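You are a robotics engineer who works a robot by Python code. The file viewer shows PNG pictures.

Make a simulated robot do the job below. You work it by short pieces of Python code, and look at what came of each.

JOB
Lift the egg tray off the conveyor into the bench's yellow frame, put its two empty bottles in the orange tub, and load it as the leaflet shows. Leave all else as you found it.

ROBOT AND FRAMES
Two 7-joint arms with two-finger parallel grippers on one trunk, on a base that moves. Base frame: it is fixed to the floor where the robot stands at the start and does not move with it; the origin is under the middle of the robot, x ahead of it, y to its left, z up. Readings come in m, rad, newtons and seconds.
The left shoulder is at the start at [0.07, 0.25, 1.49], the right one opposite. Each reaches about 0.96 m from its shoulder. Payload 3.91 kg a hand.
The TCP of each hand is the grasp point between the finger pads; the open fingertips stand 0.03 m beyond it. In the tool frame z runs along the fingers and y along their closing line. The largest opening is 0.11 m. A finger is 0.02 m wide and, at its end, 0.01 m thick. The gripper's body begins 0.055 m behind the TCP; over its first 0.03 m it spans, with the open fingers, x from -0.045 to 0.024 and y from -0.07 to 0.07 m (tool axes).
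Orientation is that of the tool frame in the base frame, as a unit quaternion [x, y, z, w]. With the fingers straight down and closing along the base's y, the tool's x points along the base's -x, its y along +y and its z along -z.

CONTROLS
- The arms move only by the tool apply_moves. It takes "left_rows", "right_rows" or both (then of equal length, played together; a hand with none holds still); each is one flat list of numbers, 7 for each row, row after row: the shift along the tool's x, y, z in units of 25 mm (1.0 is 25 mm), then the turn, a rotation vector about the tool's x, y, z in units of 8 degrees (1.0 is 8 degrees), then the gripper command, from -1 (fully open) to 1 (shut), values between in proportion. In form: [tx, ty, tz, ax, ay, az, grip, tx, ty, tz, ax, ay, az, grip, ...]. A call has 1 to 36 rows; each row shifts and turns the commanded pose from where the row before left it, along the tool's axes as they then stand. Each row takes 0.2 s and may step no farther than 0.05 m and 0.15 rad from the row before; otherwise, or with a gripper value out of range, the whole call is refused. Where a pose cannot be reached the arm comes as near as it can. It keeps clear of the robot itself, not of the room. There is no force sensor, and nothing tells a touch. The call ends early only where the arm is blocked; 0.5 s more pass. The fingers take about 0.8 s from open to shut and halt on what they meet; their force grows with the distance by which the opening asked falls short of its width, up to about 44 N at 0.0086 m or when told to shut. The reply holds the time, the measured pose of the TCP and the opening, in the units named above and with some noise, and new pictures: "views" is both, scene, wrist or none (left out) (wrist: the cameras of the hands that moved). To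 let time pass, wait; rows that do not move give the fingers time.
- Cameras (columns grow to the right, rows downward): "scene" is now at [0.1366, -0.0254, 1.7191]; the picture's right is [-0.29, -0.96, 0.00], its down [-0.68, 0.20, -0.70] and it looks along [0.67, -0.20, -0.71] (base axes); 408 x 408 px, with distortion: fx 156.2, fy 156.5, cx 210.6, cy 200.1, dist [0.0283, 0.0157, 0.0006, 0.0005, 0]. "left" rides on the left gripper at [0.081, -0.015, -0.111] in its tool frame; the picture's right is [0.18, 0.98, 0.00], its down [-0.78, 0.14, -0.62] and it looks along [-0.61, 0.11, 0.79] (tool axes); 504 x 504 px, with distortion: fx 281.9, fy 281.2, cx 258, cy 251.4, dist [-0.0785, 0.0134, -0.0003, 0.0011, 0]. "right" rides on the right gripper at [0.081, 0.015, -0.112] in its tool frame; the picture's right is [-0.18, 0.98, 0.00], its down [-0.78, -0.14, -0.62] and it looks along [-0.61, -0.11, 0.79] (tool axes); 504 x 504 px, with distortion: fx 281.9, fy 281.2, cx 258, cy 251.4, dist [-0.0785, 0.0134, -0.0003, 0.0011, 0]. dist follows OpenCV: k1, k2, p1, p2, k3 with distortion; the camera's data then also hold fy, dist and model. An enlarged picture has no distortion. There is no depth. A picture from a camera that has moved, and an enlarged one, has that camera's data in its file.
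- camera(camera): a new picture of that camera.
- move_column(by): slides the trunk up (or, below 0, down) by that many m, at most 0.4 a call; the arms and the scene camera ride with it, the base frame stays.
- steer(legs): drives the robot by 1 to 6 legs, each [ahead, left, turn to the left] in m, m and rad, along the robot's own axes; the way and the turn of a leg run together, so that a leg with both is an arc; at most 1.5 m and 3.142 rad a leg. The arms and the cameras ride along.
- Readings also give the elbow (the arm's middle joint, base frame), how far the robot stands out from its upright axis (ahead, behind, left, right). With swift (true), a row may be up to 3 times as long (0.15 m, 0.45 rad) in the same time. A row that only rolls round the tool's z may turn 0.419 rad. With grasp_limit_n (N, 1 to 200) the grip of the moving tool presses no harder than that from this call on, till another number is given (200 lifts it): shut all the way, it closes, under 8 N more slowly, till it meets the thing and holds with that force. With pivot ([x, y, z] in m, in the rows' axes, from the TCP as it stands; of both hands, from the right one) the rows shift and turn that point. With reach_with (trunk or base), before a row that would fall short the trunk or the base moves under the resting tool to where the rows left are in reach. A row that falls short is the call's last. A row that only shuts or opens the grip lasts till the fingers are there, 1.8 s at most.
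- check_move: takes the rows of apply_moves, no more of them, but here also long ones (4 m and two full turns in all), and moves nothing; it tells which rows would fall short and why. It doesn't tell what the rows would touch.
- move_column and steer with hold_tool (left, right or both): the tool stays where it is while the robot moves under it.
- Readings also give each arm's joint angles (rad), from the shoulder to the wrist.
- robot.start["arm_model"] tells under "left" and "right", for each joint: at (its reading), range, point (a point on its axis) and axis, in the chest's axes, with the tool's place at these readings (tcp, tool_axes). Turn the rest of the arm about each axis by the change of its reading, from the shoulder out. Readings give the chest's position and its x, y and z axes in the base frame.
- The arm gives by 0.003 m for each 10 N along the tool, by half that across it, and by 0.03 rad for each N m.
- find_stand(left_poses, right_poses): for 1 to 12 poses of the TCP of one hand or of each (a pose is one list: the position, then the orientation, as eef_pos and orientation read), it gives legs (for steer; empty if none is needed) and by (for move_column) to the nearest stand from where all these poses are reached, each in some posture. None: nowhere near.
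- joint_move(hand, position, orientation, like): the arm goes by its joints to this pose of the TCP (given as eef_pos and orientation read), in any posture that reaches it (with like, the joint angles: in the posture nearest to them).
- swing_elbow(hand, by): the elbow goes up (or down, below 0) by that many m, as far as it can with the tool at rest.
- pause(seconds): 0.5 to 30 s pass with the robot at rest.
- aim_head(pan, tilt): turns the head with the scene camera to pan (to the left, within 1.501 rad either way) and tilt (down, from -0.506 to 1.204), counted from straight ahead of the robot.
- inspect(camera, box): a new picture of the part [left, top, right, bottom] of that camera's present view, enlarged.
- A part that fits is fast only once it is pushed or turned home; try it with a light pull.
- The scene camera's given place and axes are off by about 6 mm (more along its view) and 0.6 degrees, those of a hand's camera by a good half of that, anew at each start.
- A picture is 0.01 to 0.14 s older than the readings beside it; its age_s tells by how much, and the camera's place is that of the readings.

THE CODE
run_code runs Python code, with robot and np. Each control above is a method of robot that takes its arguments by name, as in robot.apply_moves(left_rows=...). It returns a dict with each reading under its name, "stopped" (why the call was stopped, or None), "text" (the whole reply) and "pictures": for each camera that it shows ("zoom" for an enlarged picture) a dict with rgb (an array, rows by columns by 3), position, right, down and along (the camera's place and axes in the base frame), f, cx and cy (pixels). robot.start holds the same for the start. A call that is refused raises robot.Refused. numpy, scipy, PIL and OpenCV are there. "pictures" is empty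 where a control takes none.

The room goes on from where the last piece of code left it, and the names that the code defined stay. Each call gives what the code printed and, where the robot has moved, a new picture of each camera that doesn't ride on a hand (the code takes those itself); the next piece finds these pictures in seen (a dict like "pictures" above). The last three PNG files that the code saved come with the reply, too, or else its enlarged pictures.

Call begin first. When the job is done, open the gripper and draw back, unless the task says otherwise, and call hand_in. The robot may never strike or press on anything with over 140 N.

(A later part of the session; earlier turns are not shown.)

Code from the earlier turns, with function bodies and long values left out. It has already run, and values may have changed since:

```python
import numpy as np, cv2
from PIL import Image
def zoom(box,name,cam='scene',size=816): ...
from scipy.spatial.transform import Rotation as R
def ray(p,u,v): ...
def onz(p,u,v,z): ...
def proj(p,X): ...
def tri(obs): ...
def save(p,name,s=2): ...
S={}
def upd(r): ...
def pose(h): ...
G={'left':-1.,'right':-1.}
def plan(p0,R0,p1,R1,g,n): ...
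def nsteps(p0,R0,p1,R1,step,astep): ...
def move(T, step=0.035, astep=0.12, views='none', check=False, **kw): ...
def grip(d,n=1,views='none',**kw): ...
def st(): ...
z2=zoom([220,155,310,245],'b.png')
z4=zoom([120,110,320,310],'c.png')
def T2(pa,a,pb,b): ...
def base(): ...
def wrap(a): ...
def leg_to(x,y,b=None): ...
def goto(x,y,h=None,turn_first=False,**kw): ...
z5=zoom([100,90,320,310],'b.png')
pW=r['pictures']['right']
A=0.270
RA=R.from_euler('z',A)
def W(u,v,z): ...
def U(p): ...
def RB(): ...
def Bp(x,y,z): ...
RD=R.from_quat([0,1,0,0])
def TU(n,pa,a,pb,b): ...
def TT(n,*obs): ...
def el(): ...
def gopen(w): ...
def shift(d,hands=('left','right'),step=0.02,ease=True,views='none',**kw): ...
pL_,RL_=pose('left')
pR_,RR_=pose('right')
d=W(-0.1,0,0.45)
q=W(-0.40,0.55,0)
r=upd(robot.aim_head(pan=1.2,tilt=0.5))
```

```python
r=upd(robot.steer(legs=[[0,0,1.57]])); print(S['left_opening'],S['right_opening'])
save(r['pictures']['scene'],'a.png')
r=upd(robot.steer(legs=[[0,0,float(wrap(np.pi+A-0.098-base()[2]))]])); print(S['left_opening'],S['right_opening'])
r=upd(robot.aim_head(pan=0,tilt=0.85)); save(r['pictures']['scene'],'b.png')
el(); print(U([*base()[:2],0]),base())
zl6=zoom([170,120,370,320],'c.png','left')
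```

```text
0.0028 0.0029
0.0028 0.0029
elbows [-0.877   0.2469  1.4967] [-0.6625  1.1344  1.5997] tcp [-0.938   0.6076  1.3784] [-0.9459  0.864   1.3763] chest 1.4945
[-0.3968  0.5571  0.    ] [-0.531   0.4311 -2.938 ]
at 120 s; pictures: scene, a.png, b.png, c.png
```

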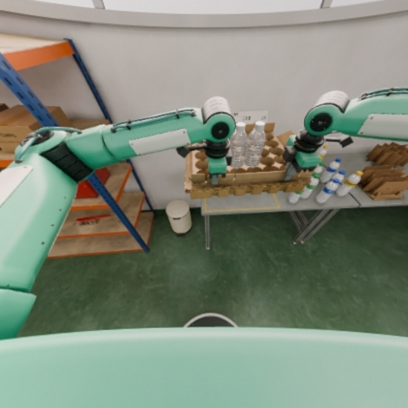

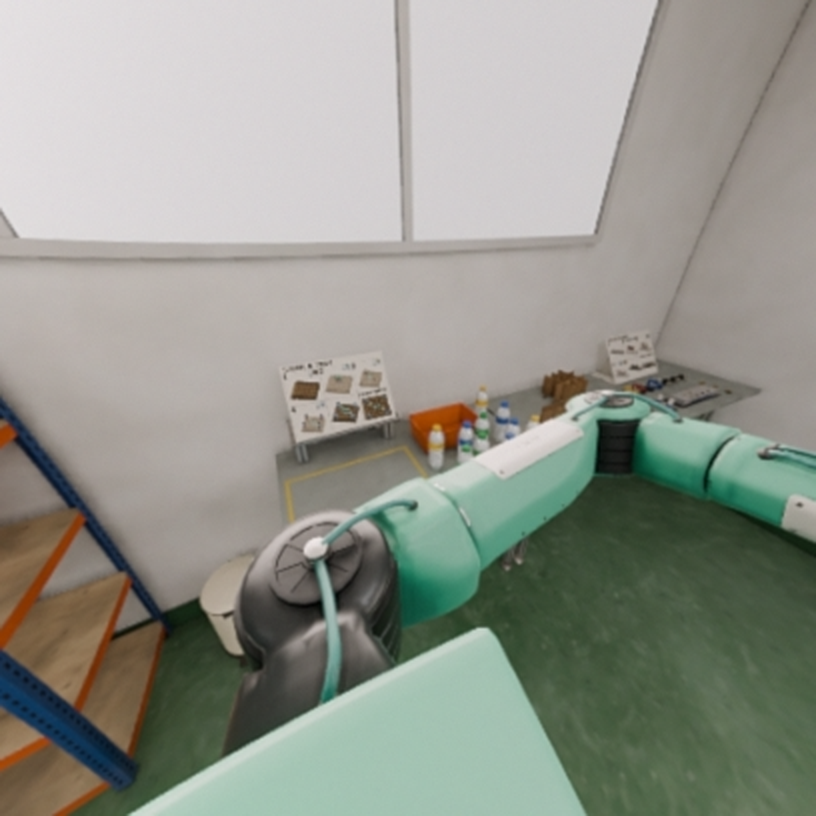

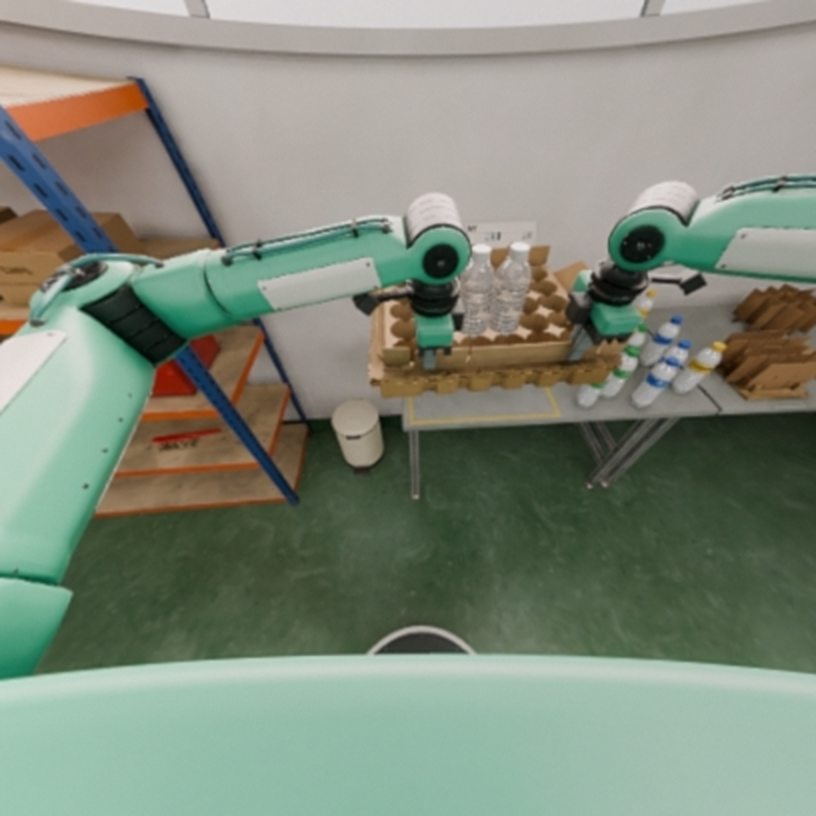

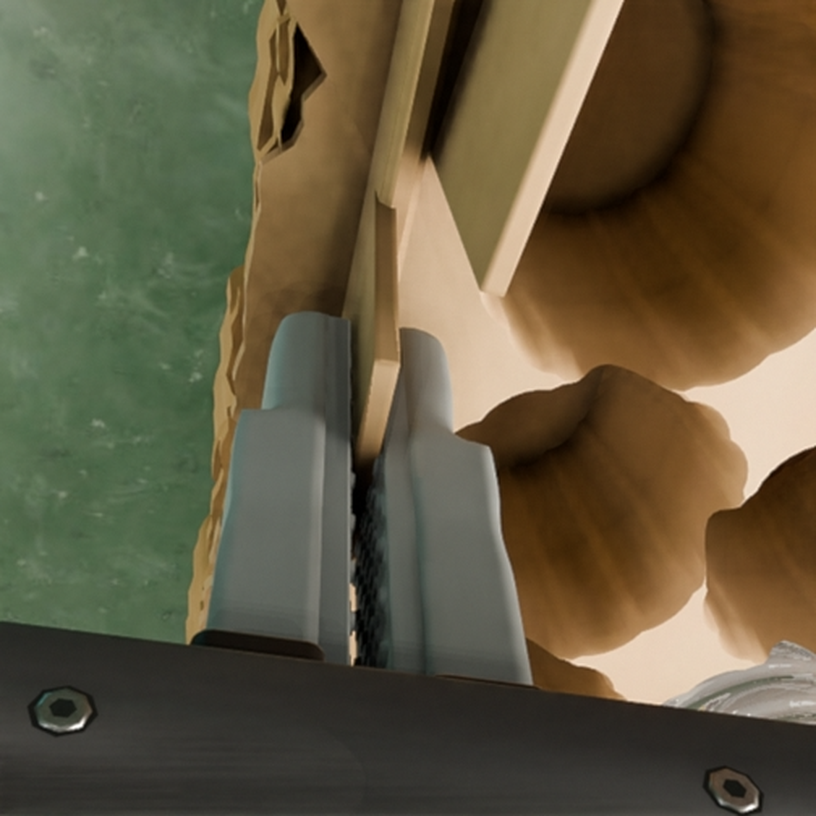

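```python
q=W(-0.67,0.645,0); r=goto(q[0],q[1],wrap(np.pi+A-0.098),turn_first=True)
el(); print(U([*base()[:2],0]),base())
r=shift([0,0,-0.17],step=0.03); el()
p=robot.camera(camera='scene')['pictures']['scene']
zT=zoom([150,120,330,300],'a.png')
pl7=robot.camera(camera='left')['pictures']['left']; save(pl7,'b.png',1.6)
pr7=robot.camera(camera='right')['pictures']['right']; save(pr7,'c.png',1.6)
for h in ('left','right'): print((RA.inv()*pose(h)[1]).as_matrix())
```

```text
base [-0.8192  0.4487 -2.967 ]
elbows [-1.1558  0.3497  1.4977] [-0.9204  1.2296  1.6007] tcp [-1.211   0.7134  1.3775] [-1.2094  0.9672  1.3742] chest 1.4933
[-0.6698  0.651   0.    ] [-0.8192  0.4487 -2.967 ]
elbows [-1.148   0.3415  1.4082] [-0.9487  1.2213  1.534 ] tcp [-1.2087  0.7122  1.2075] [-1.2104  0.9664  1.2049] chest 1.496
[[-0.0022 -0.9889 -0.1487]
 [-1.      0.003  -0.0052]
 [ 0.0056  0.1487 -0.9889]]
[[-0.0097  0.9907 -0.1358]
 [ 0.9999  0.0106  0.0064]
 [ 0.0077 -0.1357 -0.9907]]
at 125 s; pictures: scene, a.png, b.png, c.png
```

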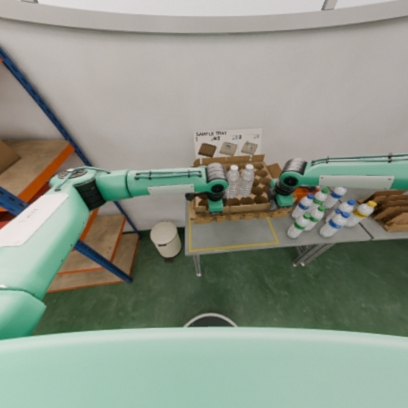

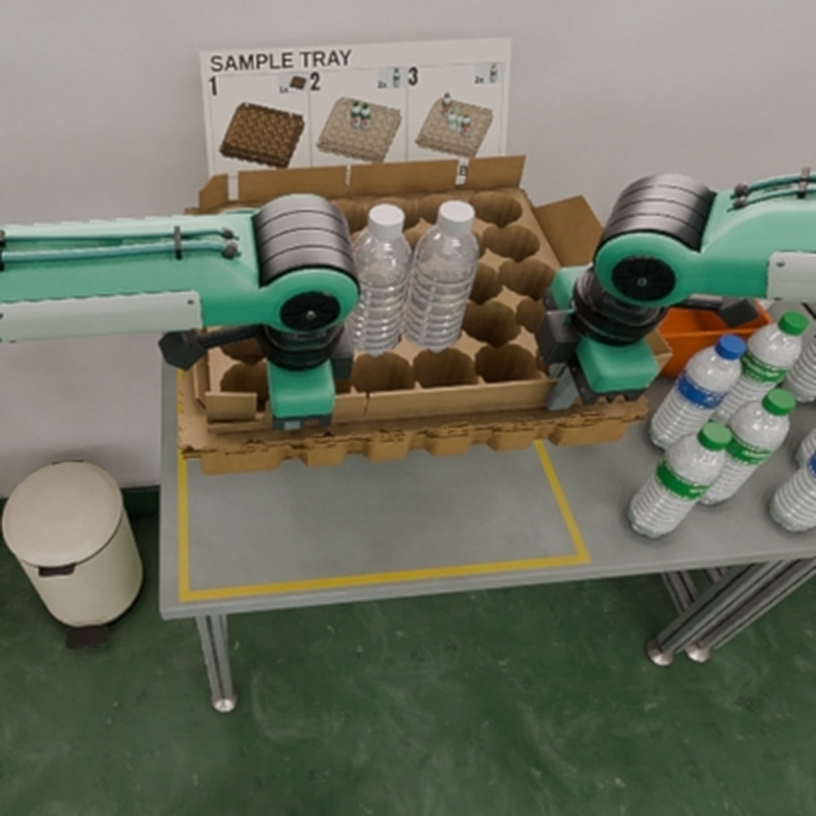

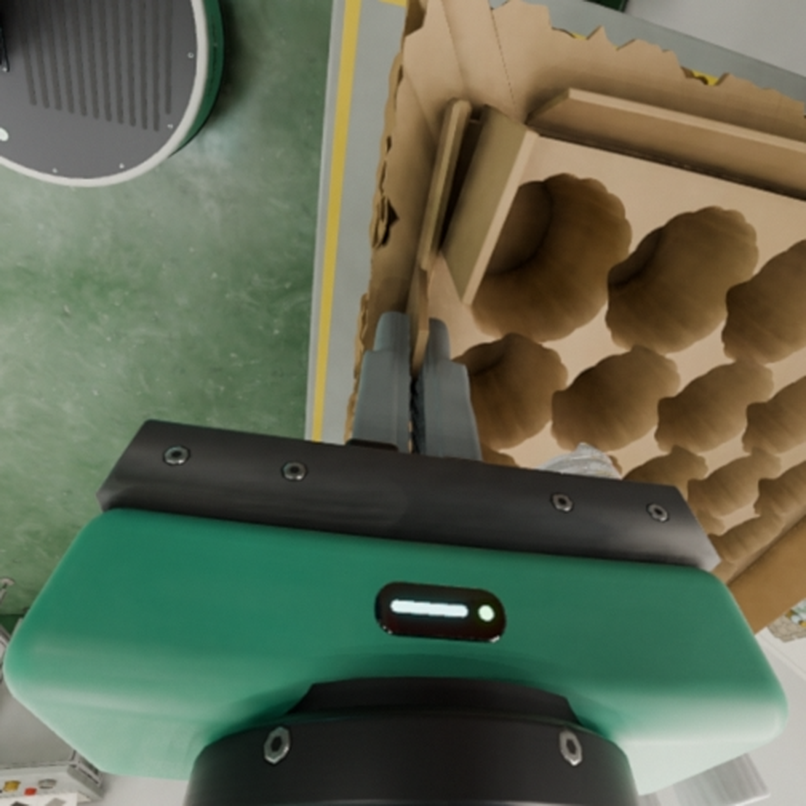

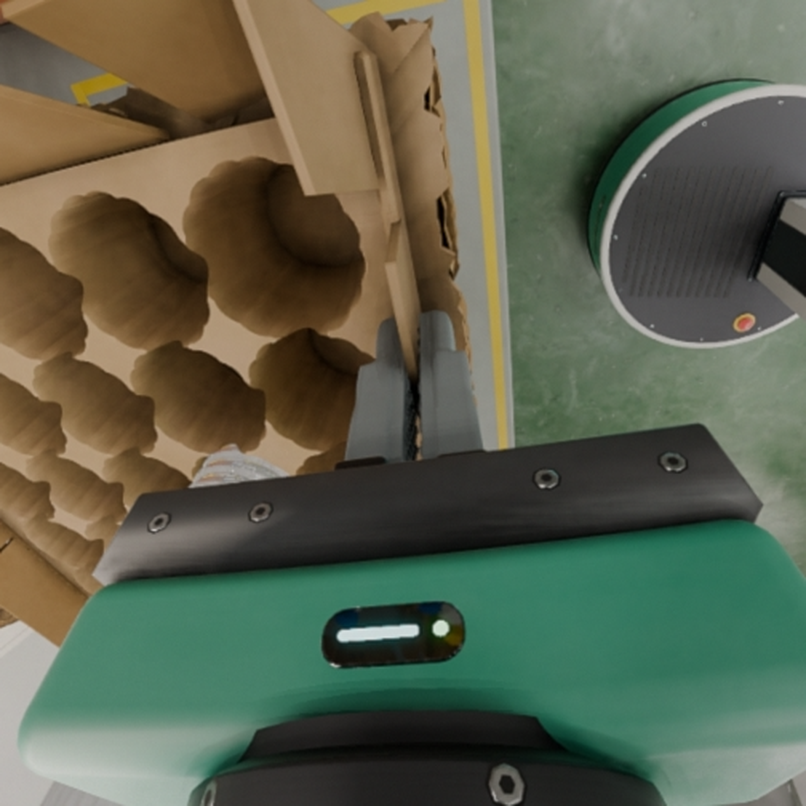

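```python
print('FL',U(onz(zT,180/2,601/2,0.85)),'FR',U(onz(zT,591/2,562/2,0.85)))
TT('FR',(zT,591,562,2),(z5,514,602,2),(z4,501,564,2),(pW,454,346,1.6))
TT('BR',(z5,492,426,2),(z4,387,430,2),(pr7,71,85,1.6))
print([U(onz(pl7,u/1.6,v/1.6,0.85)) for u,v in [(345,5),(313,435)]],[U(onz(pr7,u/1.6,v/1.6,0.85)) for u,v in [(478,5),(508,440),(71,85)]])
r=shift([0,0,-0.215],step=0.025); el()
zT2=zoom([170,140,310,280],'a.png')
pl8=robot.camera(camera='left')['pictures']['left']; save(pl8,'b.png',1.6)
pr8=robot.camera(camera='right')['pictures']['right']; save(pr8,'c.png',1.6)
```

```text
FL [-1.1846  0.5749  0.85  ] FR [-1.1849  1.1043  0.85  ]
FR [-1.1856  1.1023  0.851 ] [0.0019, 0.0007, 0.0023, 0.0022]
BR [-1.5859  1.1052  0.8452] [0.0043, 0.0014, 0.003]
[array([-1.1862,  0.5998,  0.85  ]), array([-1.1855,  1.0646,  0.85  ])] [array([-1.185 ,  1.0829,  0.85  ]), array([-1.1839,  0.6098,  0.85  ]), array([-1.5796,  1.1021,  0.85  ])]
elbows [-1.1104  0.369   1.3018] [-0.9928  1.1776  1.4246] tcp [-1.209   0.7132  0.9913] [-1.2082  0.968   0.991 ] chest 1.494
at 128 s; pictures: scene, a.png, b.png, c.png
```

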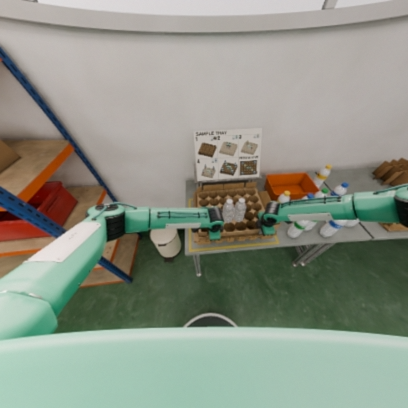

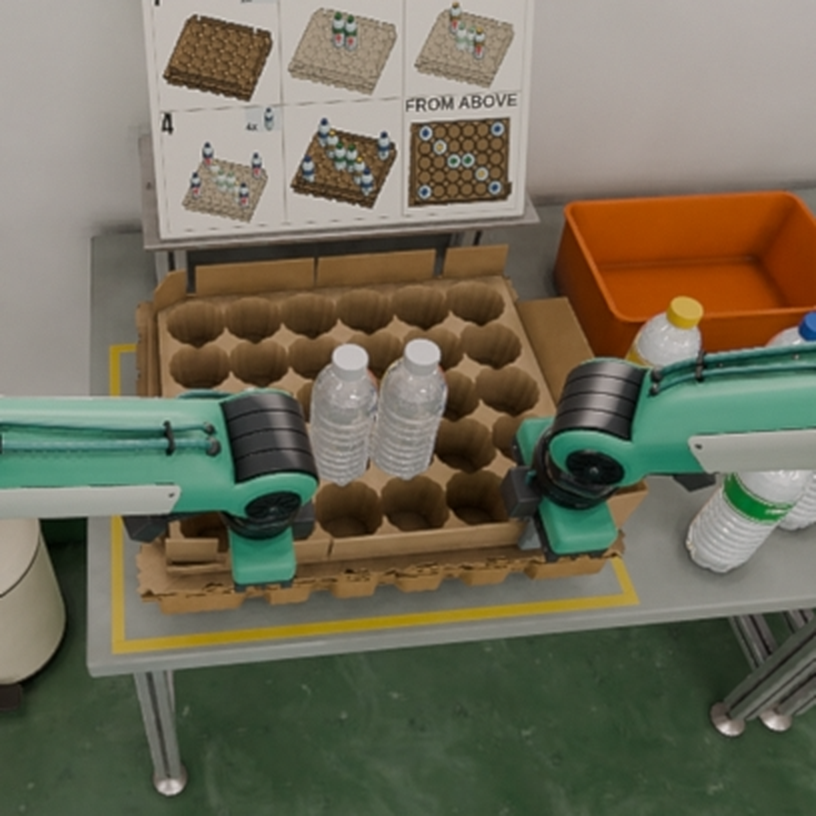

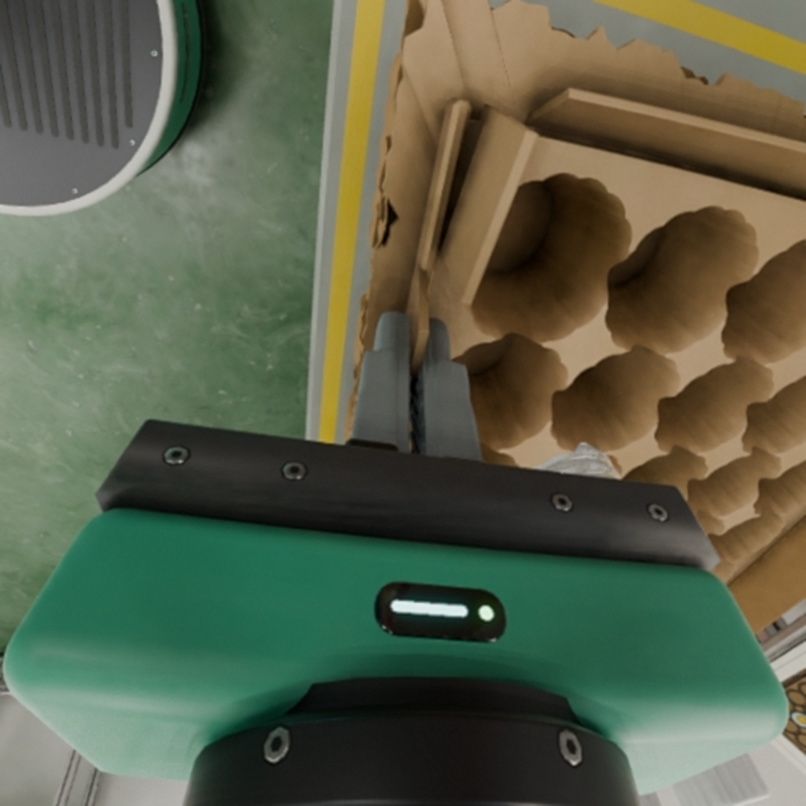

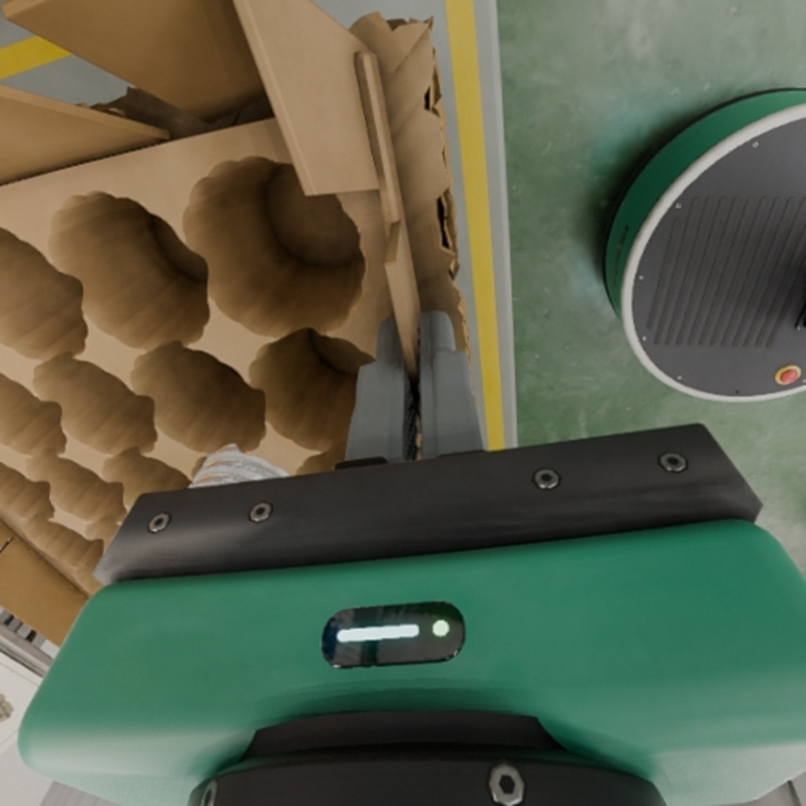

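```python
r=shift(W(-0.005,-0.004,-0.032),step=0.01); el()
def tilt(): print([np.round(U(pose(h)[1].apply([0,0,1])),4) for h in ('left','right')], S['left_opening'],S['right_opening'])
tilt()
for i in range(3):
    r=shift([0,0,-0.004],step=0.004); el(); tilt()
zT3=zoom([180,195,290,255],'a.png')
zoom([150,0,350,200],'b.png','left')
```

```text
elbows [-1.1023  0.3709  1.2904] [-1.0031  1.1627  1.4014] tcp [-1.2131  0.7083  0.9598] [-1.213   0.9624  0.9577] chest 1.4942
[array([-0.1464,  0.0016, -0.9892]), array([-0.1351,  0.0121, -0.9908])] 0.0028 0.0029
elbows [-1.1044  0.377   1.2889] [-1.0044  1.162   1.4016] tcp [-1.2139  0.709   0.9558] [-1.214   0.9648  0.954 ] chest 1.4967
[array([-0.1495, -0.0008, -0.9888]), array([-0.1351,  0.012 , -0.9908])] 0.0028 0.0029
elbows [-1.1033  0.3744  1.2861] [-1.0041  1.1585  1.3977] tcp [-1.213   0.7081  0.9507] [-1.2138  0.9626  0.9501] chest 1.4967
[array([-0.1468, -0.0012, -0.9892]), array([-0.1351,  0.012 , -0.9908])] 0.0028 0.0029
elbows [-1.1012  0.3779  1.2823] [-1.0073  1.1589  1.3954] tcp [-1.2143  0.7095  0.9472] [-1.2135  0.9631  0.9476] chest 1.4967
[array([-0.1495, -0.0008, -0.9888]), array([-0.1378,  0.0123, -0.9904])] 0.0028 0.0029
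at 133 s; pictures: scene, a.png, b.png
```

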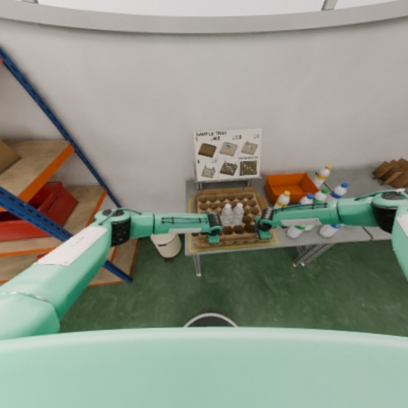

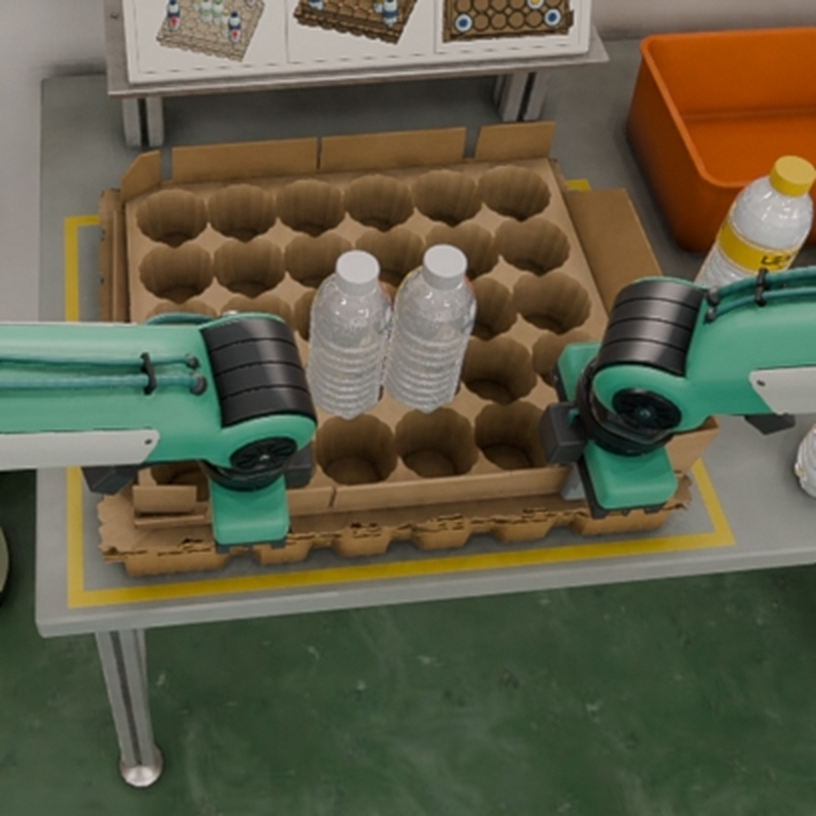

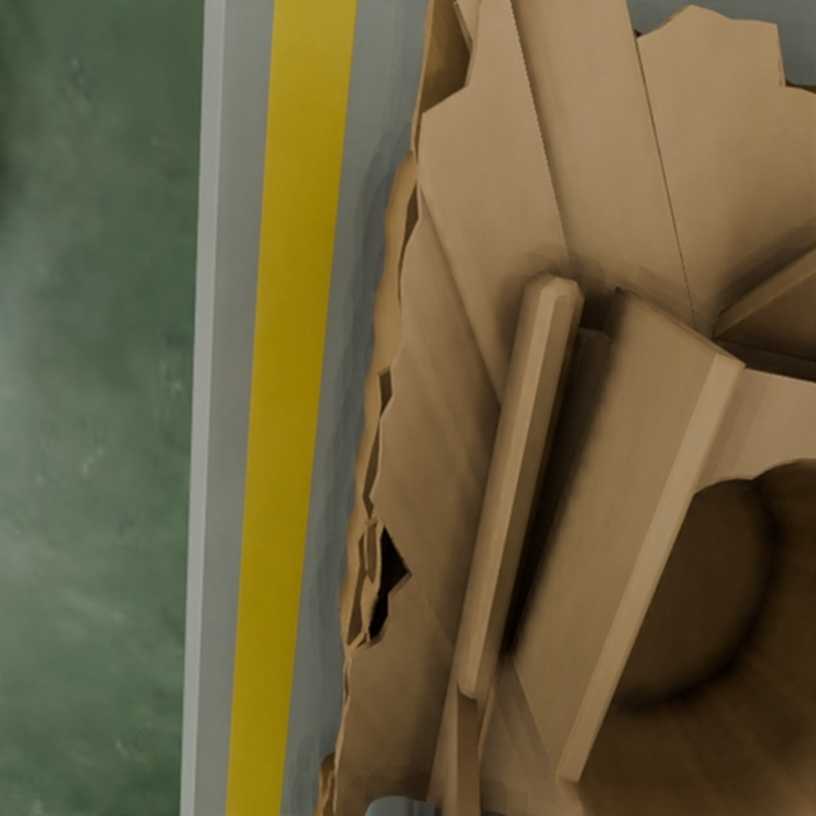

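```python
r=shift([0,0,-0.002],step=0.004); el(); tilt()
r=grip({'left':gopen(0.026),'right':gopen(0.026)},n=2)
el(); tilt()
zoom([150,0,350,200],'b.png','left')
r=shift(-0.05*pose('left')[1].apply([0,0,1]),step=0.02)
r=shift([0,0,0.15],step=0.035)
el()
zT4=zoom([180,165,290,275],'a.png')
```

```text
elbows [-1.1017  0.3785  1.2868] [-1.0039  1.1591  1.3965] tcp [-1.2142  0.7095  0.9469] [-1.213   0.9637  0.9454] chest 1.4968
[array([-0.1499, -0.0034, -0.9887]), array([-0.137 ,  0.0081, -0.9905])] 0.0028 0.0029
{'left': 0.026, 'right': 0.026}
elbows [-1.1019  0.378   1.2832] [-1.0026  1.1569  1.3913] tcp [-1.2141  0.7084  0.9456] [-1.2133  0.9634  0.9452] chest 1.4967
[array([-0.1484, -0.0022, -0.9889]), array([-0.1354,  0.0093, -0.9907])] 0.026 0.026
elbows [-1.1374  0.3433  1.3761] [-0.9673  1.2144  1.5024] tcp [-1.2072  0.7081  1.1462] [-1.2064  0.9636  1.1445] chest 1.4964
at 138 s; pictures: scene, b.png, a.png
```

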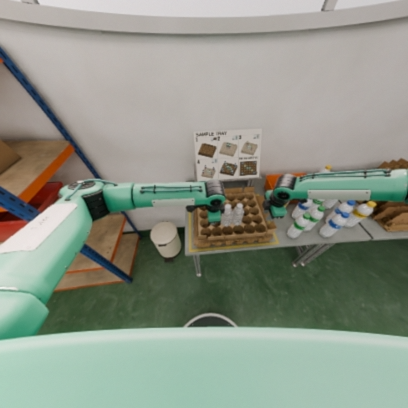

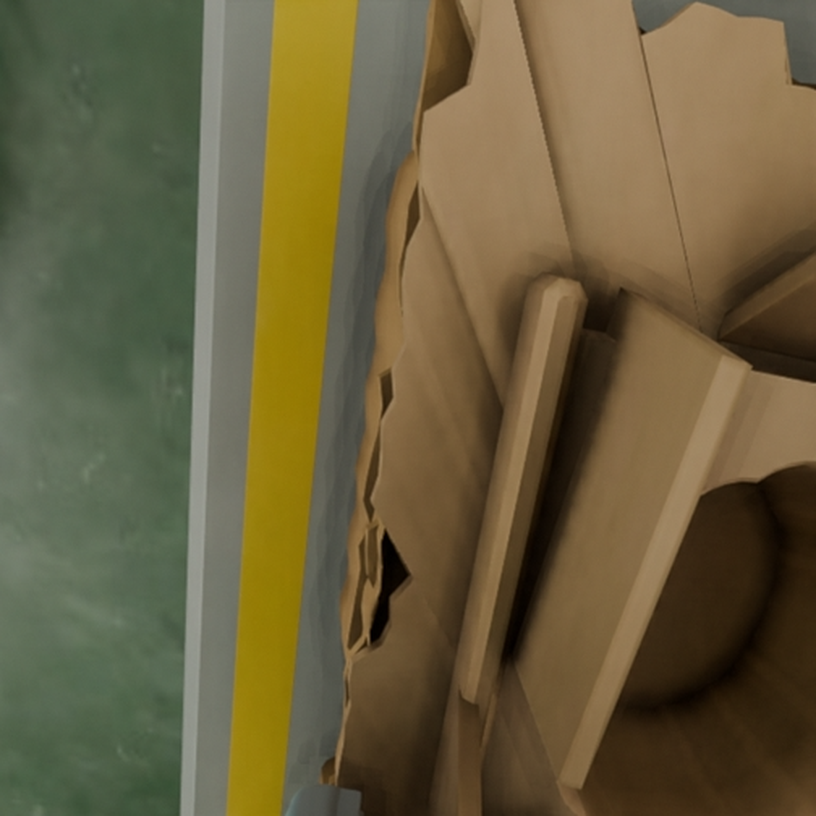

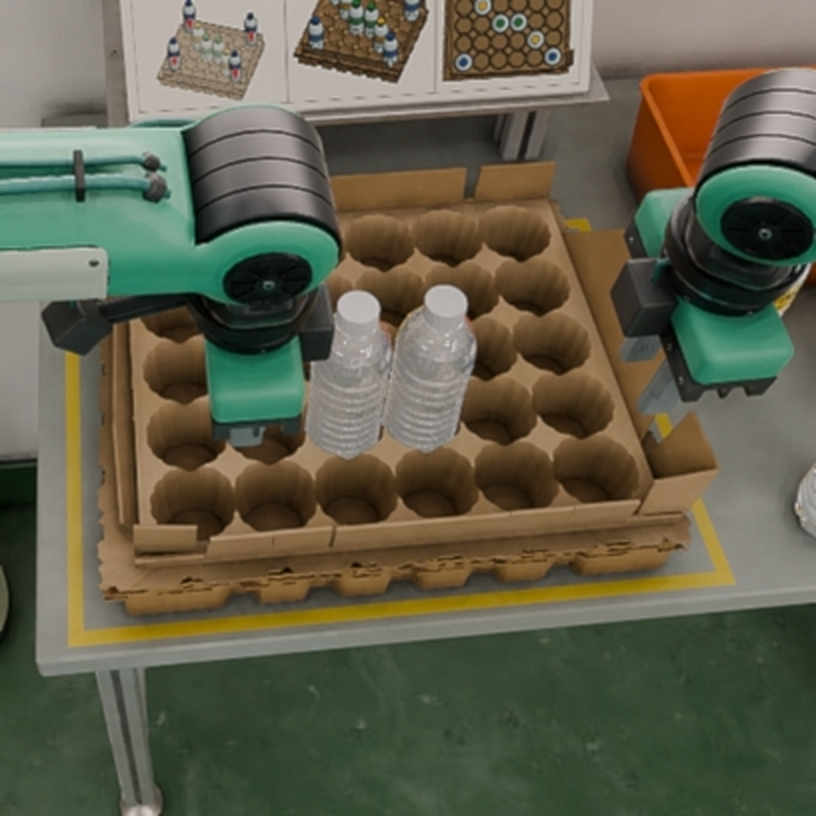

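```python
RF=RA*R.from_euler('z',np.pi)*RD   # default hand orientation facing the bench
G['left']=G['right']=gopen(0.055)
r=move({'left':(Bp(0.35,0.35,1.25),RF),'right':(Bp(0.35,-0.40,1.3),RF)})
q=W(-0.74,1.15,0); r=goto(q[0],q[1],wrap(np.pi+A),turn_first=True)
r=upd(robot.aim_head(pan=0,tilt=0.8))
zS1=zoom([140,140,300,300],'a.png')
zS1b=zoom([195,150,295,250],'b.png')
el()
```

```text
off left [ 0.0057  0.0016 -0.001 ] 0.006
base [-1.0178  0.9217 -2.879 ]
elbows [-0.8682  0.5133  1.4727] [-0.8034  1.8089  1.4842] tcp [-1.0854  0.8135  1.2483] [-1.0858  1.5635  1.2986] chest 1.4924
at 147 s; pictures: scene, a.png, b.png
```

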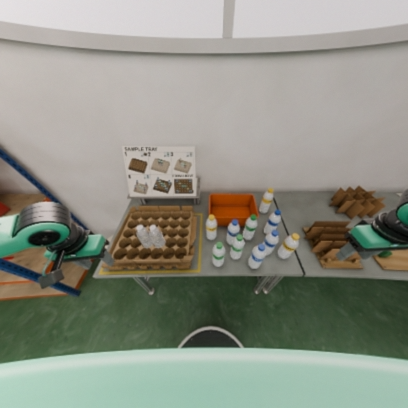

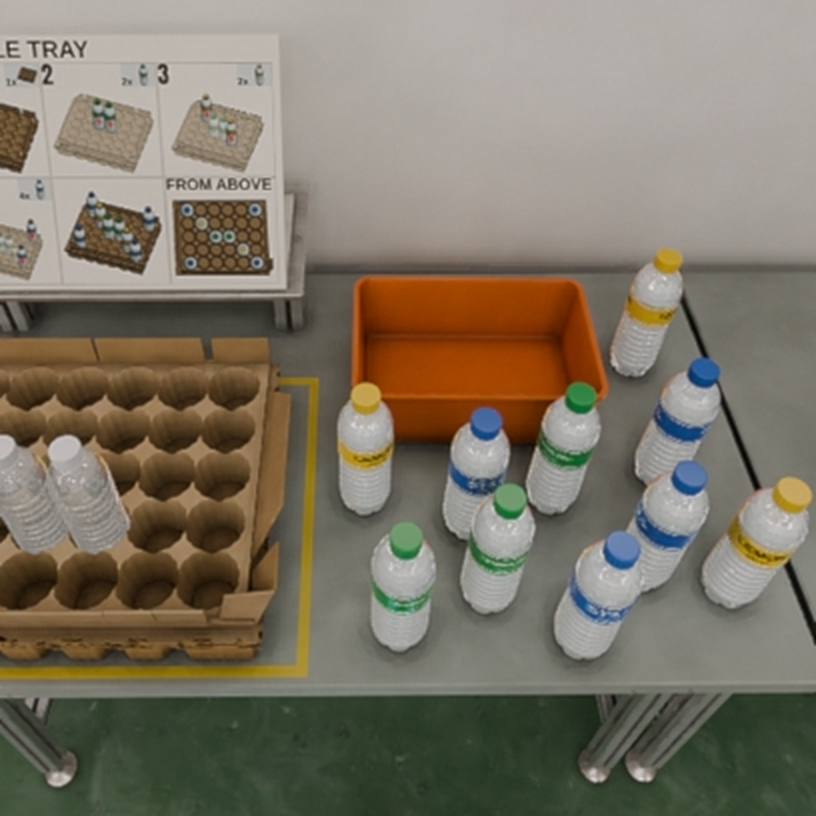

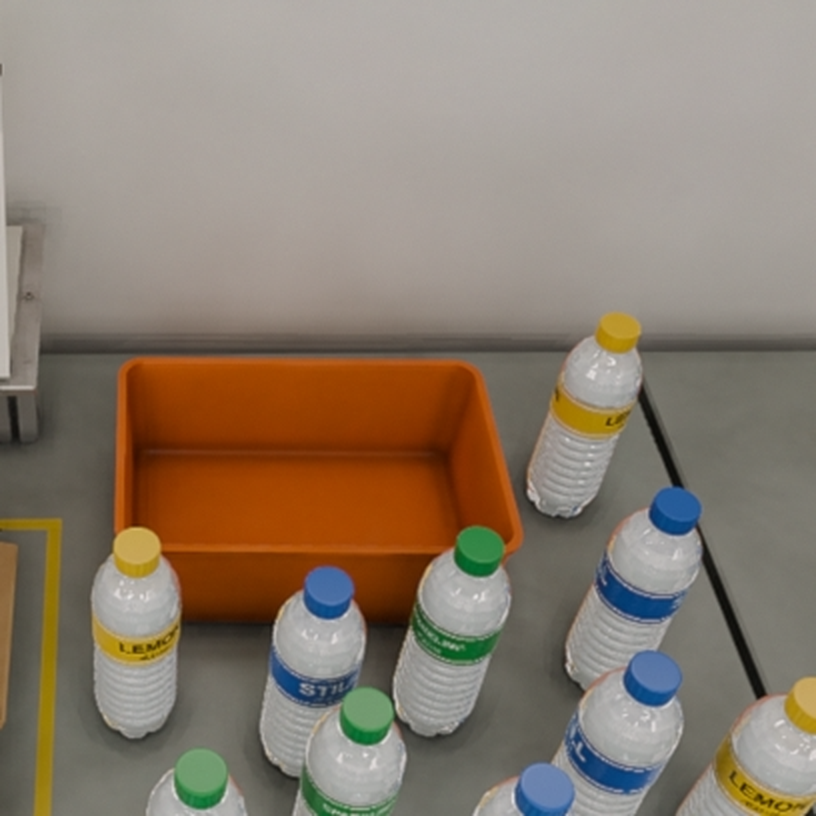

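```python
capS=dict(Y1=(366,395),G1=(406,537),B1=(486,420),G2=(511,498),G3=(581,394),B2=(621,548),B3=(689,474),B4=(703,369),Y2=(792,492),Y3=(668,258))
capZ2=dict(Y1=(289,304),G1=(450,374),B1=(405,285),G2=(490,322),G3=(453,245),B2=(602,317),B3=(589,262),B4=(517,199),Y2=(665,245),Y3=(396,140))
BOT={}
for k in capS:
    BOT[k]=TT(k,(zS1,*capS[k],2),(z2,*capZ2[k],2))
TT('tub BL',(zS1b,124,360,2),(z2,102,273,2))
TT('tub BR',(zS1b,476,364,2),(z2,300,211,2))
print('tub rim',[U(onz(zS1b,u/2,v/2,0.965)) for u,v in [(118,360),(480,362),(523,550),(113,548)]])
print('tub floor',[U(onz(zS1b,u/2,v/2,0.855)) for u,v in [(138,452),(447,455)]])
zoom([200,210,250,275],'a.png')
zoom([240,200,305,275],'b.png')
zSt=zoom([95,195,205,280],'c.png')
```

```text
Y1 [-1.3981  1.1667  1.0538] [0.0025, 0.0025]
G1 [-1.2354  1.2013  1.0527] [0.0021, 0.0021]
B1 [-1.3659  1.2889  1.0528] [0.0025, 0.0025]
G2 [-1.2752  1.3021  1.053 ] [0.0024, 0.0024]
G3 [-1.3971  1.3923  1.0537] [0.0017, 0.0017]
B2 [-1.2225  1.3928  1.0559] [0.0027, 0.0027]
B3 [-1.2993  1.4769  1.0542] [0.0022, 0.0022]
B4 [-1.4289  1.5294  1.0558] [0.002, 0.002]
Y2 [-1.2775  1.5667  1.0573] [0.0026, 0.0026]
Y3 [-1.6087  1.5413  1.0536] [0.0024, 0.0024]
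tub BL [-1.6651  1.1591  0.9659] [0.0008, 0.0008]
tub BR [-1.6633  1.4597  0.9618] [0.0014, 0.0014]
tub rim [array([-1.6649,  1.1541,  0.965 ]), array([-1.6605,  1.4622,  0.965 ]), array([-1.4592,  1.4546,  0.965 ]), array([-1.463 ,  1.1504,  0.965 ])]
tub floor [array([-1.6586,  1.1716,  0.855 ]), array([-1.6532,  1.4524,  0.855 ])]
at 147 s; pictures: a.png, b.png, c.png
```

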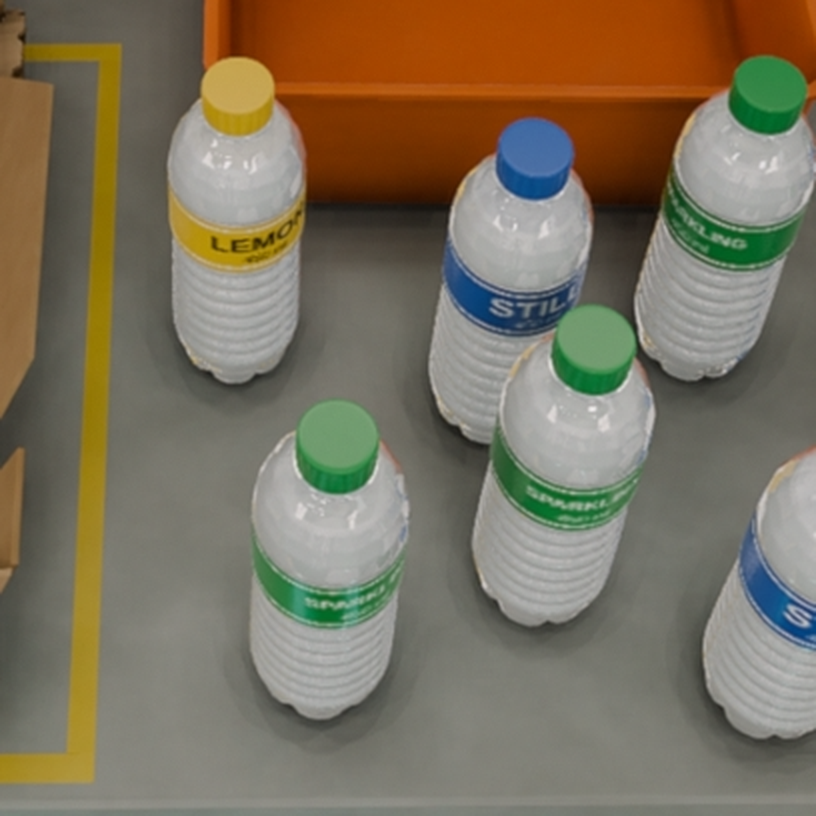

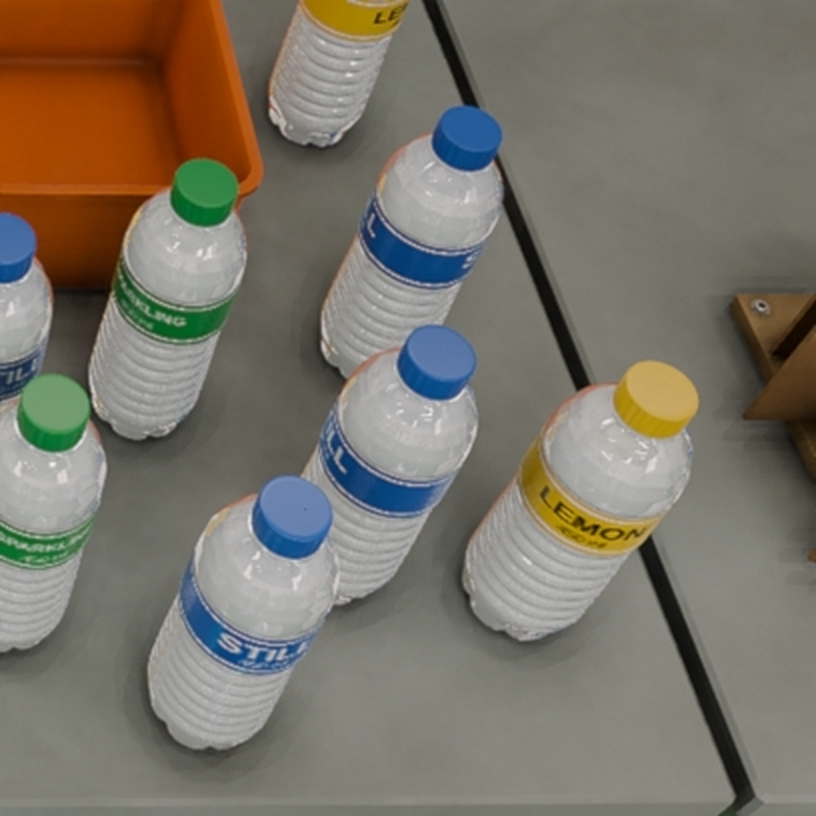

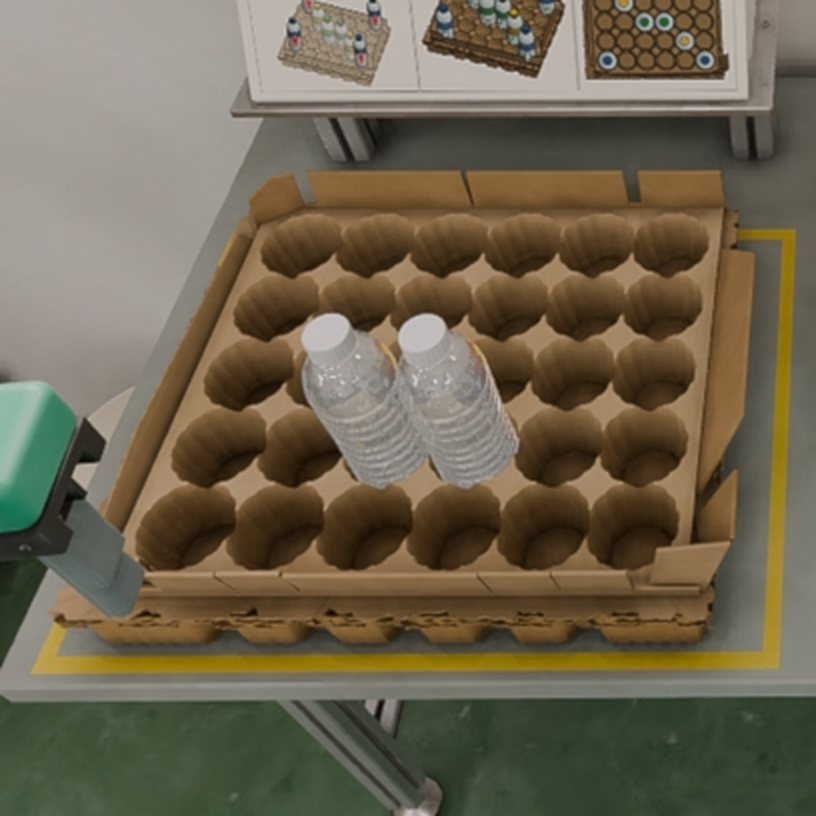

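```python
r=move({'left':(Bp(0.25,0.40,1.25),RF)})
q=W(-0.87,0.80,0); r=goto(q[0],q[1],wrap(np.pi+A))
print(U([*base()[:2],0]))
def RY(a): return R.from_euler('z',a)*RF
r=move({'right':(W(-1.30,1.2,1.3),RF)})
r=move({'right':(W(-1.30,0.84,1.22),RF)},views='wrist'); el()
pw1=r['pictures']['right']; save(pw1,'a.png',1.6)
r=move({'right':(W(-1.42,0.84,1.22),RF)},views='wrist'); el()
pw2=r['pictures']['right']; save(pw2,'b.png',1.6)
print(S['right_joint angles'])
```

```text
off left [-0.0806  0.0171 -0.0009] 0.072
base [-1.0504  0.5338 -2.864 ]
[-0.87    0.7946  0.    ]
elbows [-0.9563  0.1456  1.4886] [-1.3136  1.1912  1.5139] tcp [-1.1897  0.4347  1.2494] [-1.2972  0.838   1.2187] chest 1.4911
elbows [-0.9605  0.1455  1.4849] [-1.3167  1.1865  1.5114] tcp [-1.1893  0.4336  1.2489] [-1.4212  0.8403  1.2199] chest 1.4892
[1.639, 0.408, -1.857, 1.754, 1.583, -1.3, 1.337]
at 157 s; pictures: scene, a.png, b.png
```

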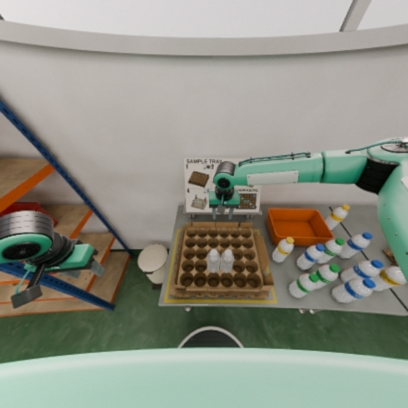

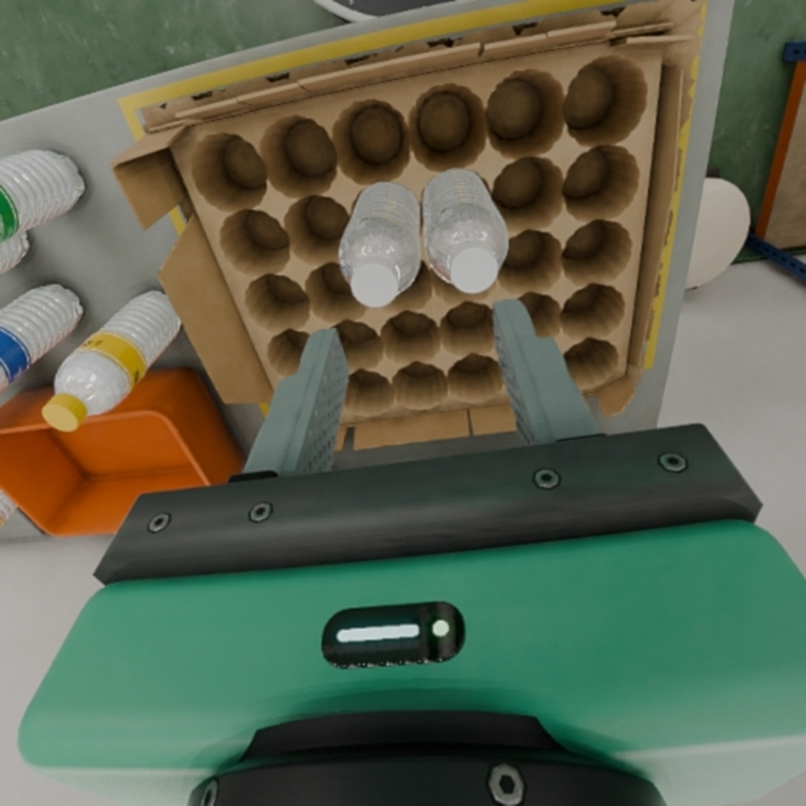

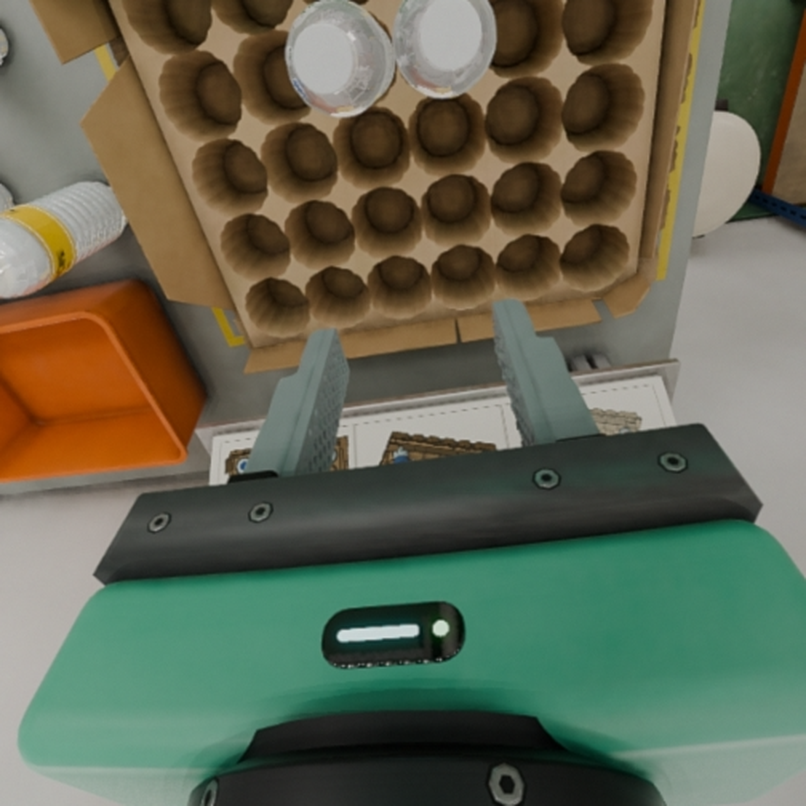

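```python
def ortho(p,z,uc,vc,half,res):
    # top of picture = far (-u), right = +v
    n=int(2*half/res)
    ii,jj=np.mgrid[0:n,0:n]
    uu=uc-half+(ii+0.5)*res; vv=vc-half+(jj+0.5)*res
    X=RA.apply(np.stack([uu.ravel(),vv.ravel(),np.full(n*n,z)],1))
    px=proj(p,X).reshape(n,n,2).astype(np.float32)
    return cv2.remap(p['rgb'],px[...,0],px[...,1],cv2.INTER_CUBIC)
def drawc(im,uc,vc,half,res,pts,rad,col=(0,255,0)):
    for u,v in pts:
        c=(int(((v-vc+half)/res-0.5)*16),int(((u-uc+half)/res-0.5)*16))
        cv2.circle(im,c,int(rad/res*16),col,1,cv2.LINE_AA,4); cv2.circle(im,c,16,col,-1,cv2.LINE_AA,4)
    return im
GRID=[-1.266,0.675,0.0,0.0645]
def cell(i,j):
    u0,v0,th,pt=GRID; d=R.from_euler('z',th).apply([-pt*i,pt*j,0]); return np.array([u0+d[0],v0+d[1]])
cells=[cell(i,j) for i in range(5) for j in range(6)]
for p,n in ((pw1,'a.png'),(pw2,'b.png')):
    im=ortho(p,0.91,-1.385,0.84,0.28,0.00056); Image.fromarray(drawc(im,-1.385,0.84,0.28,0.00056,cells,0.032)).save(n)
TT('E1',(pw1,474,269,1.6),(pw2,452,30,1.6),(zSt,326,332,2))
TT('E2',(pw1,374,285,1.6),(pw2,321,57,1.6),(zSt,422,332,2))
```

```text
E1 [-1.331   0.8045  1.0558] [0.0009, 0.0003, 0.0007]
E2 [-1.3301  0.8696  1.0568] [0.0009, 0.0006, 0.001]
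at 157 s; pictures: a.png, b.png
```

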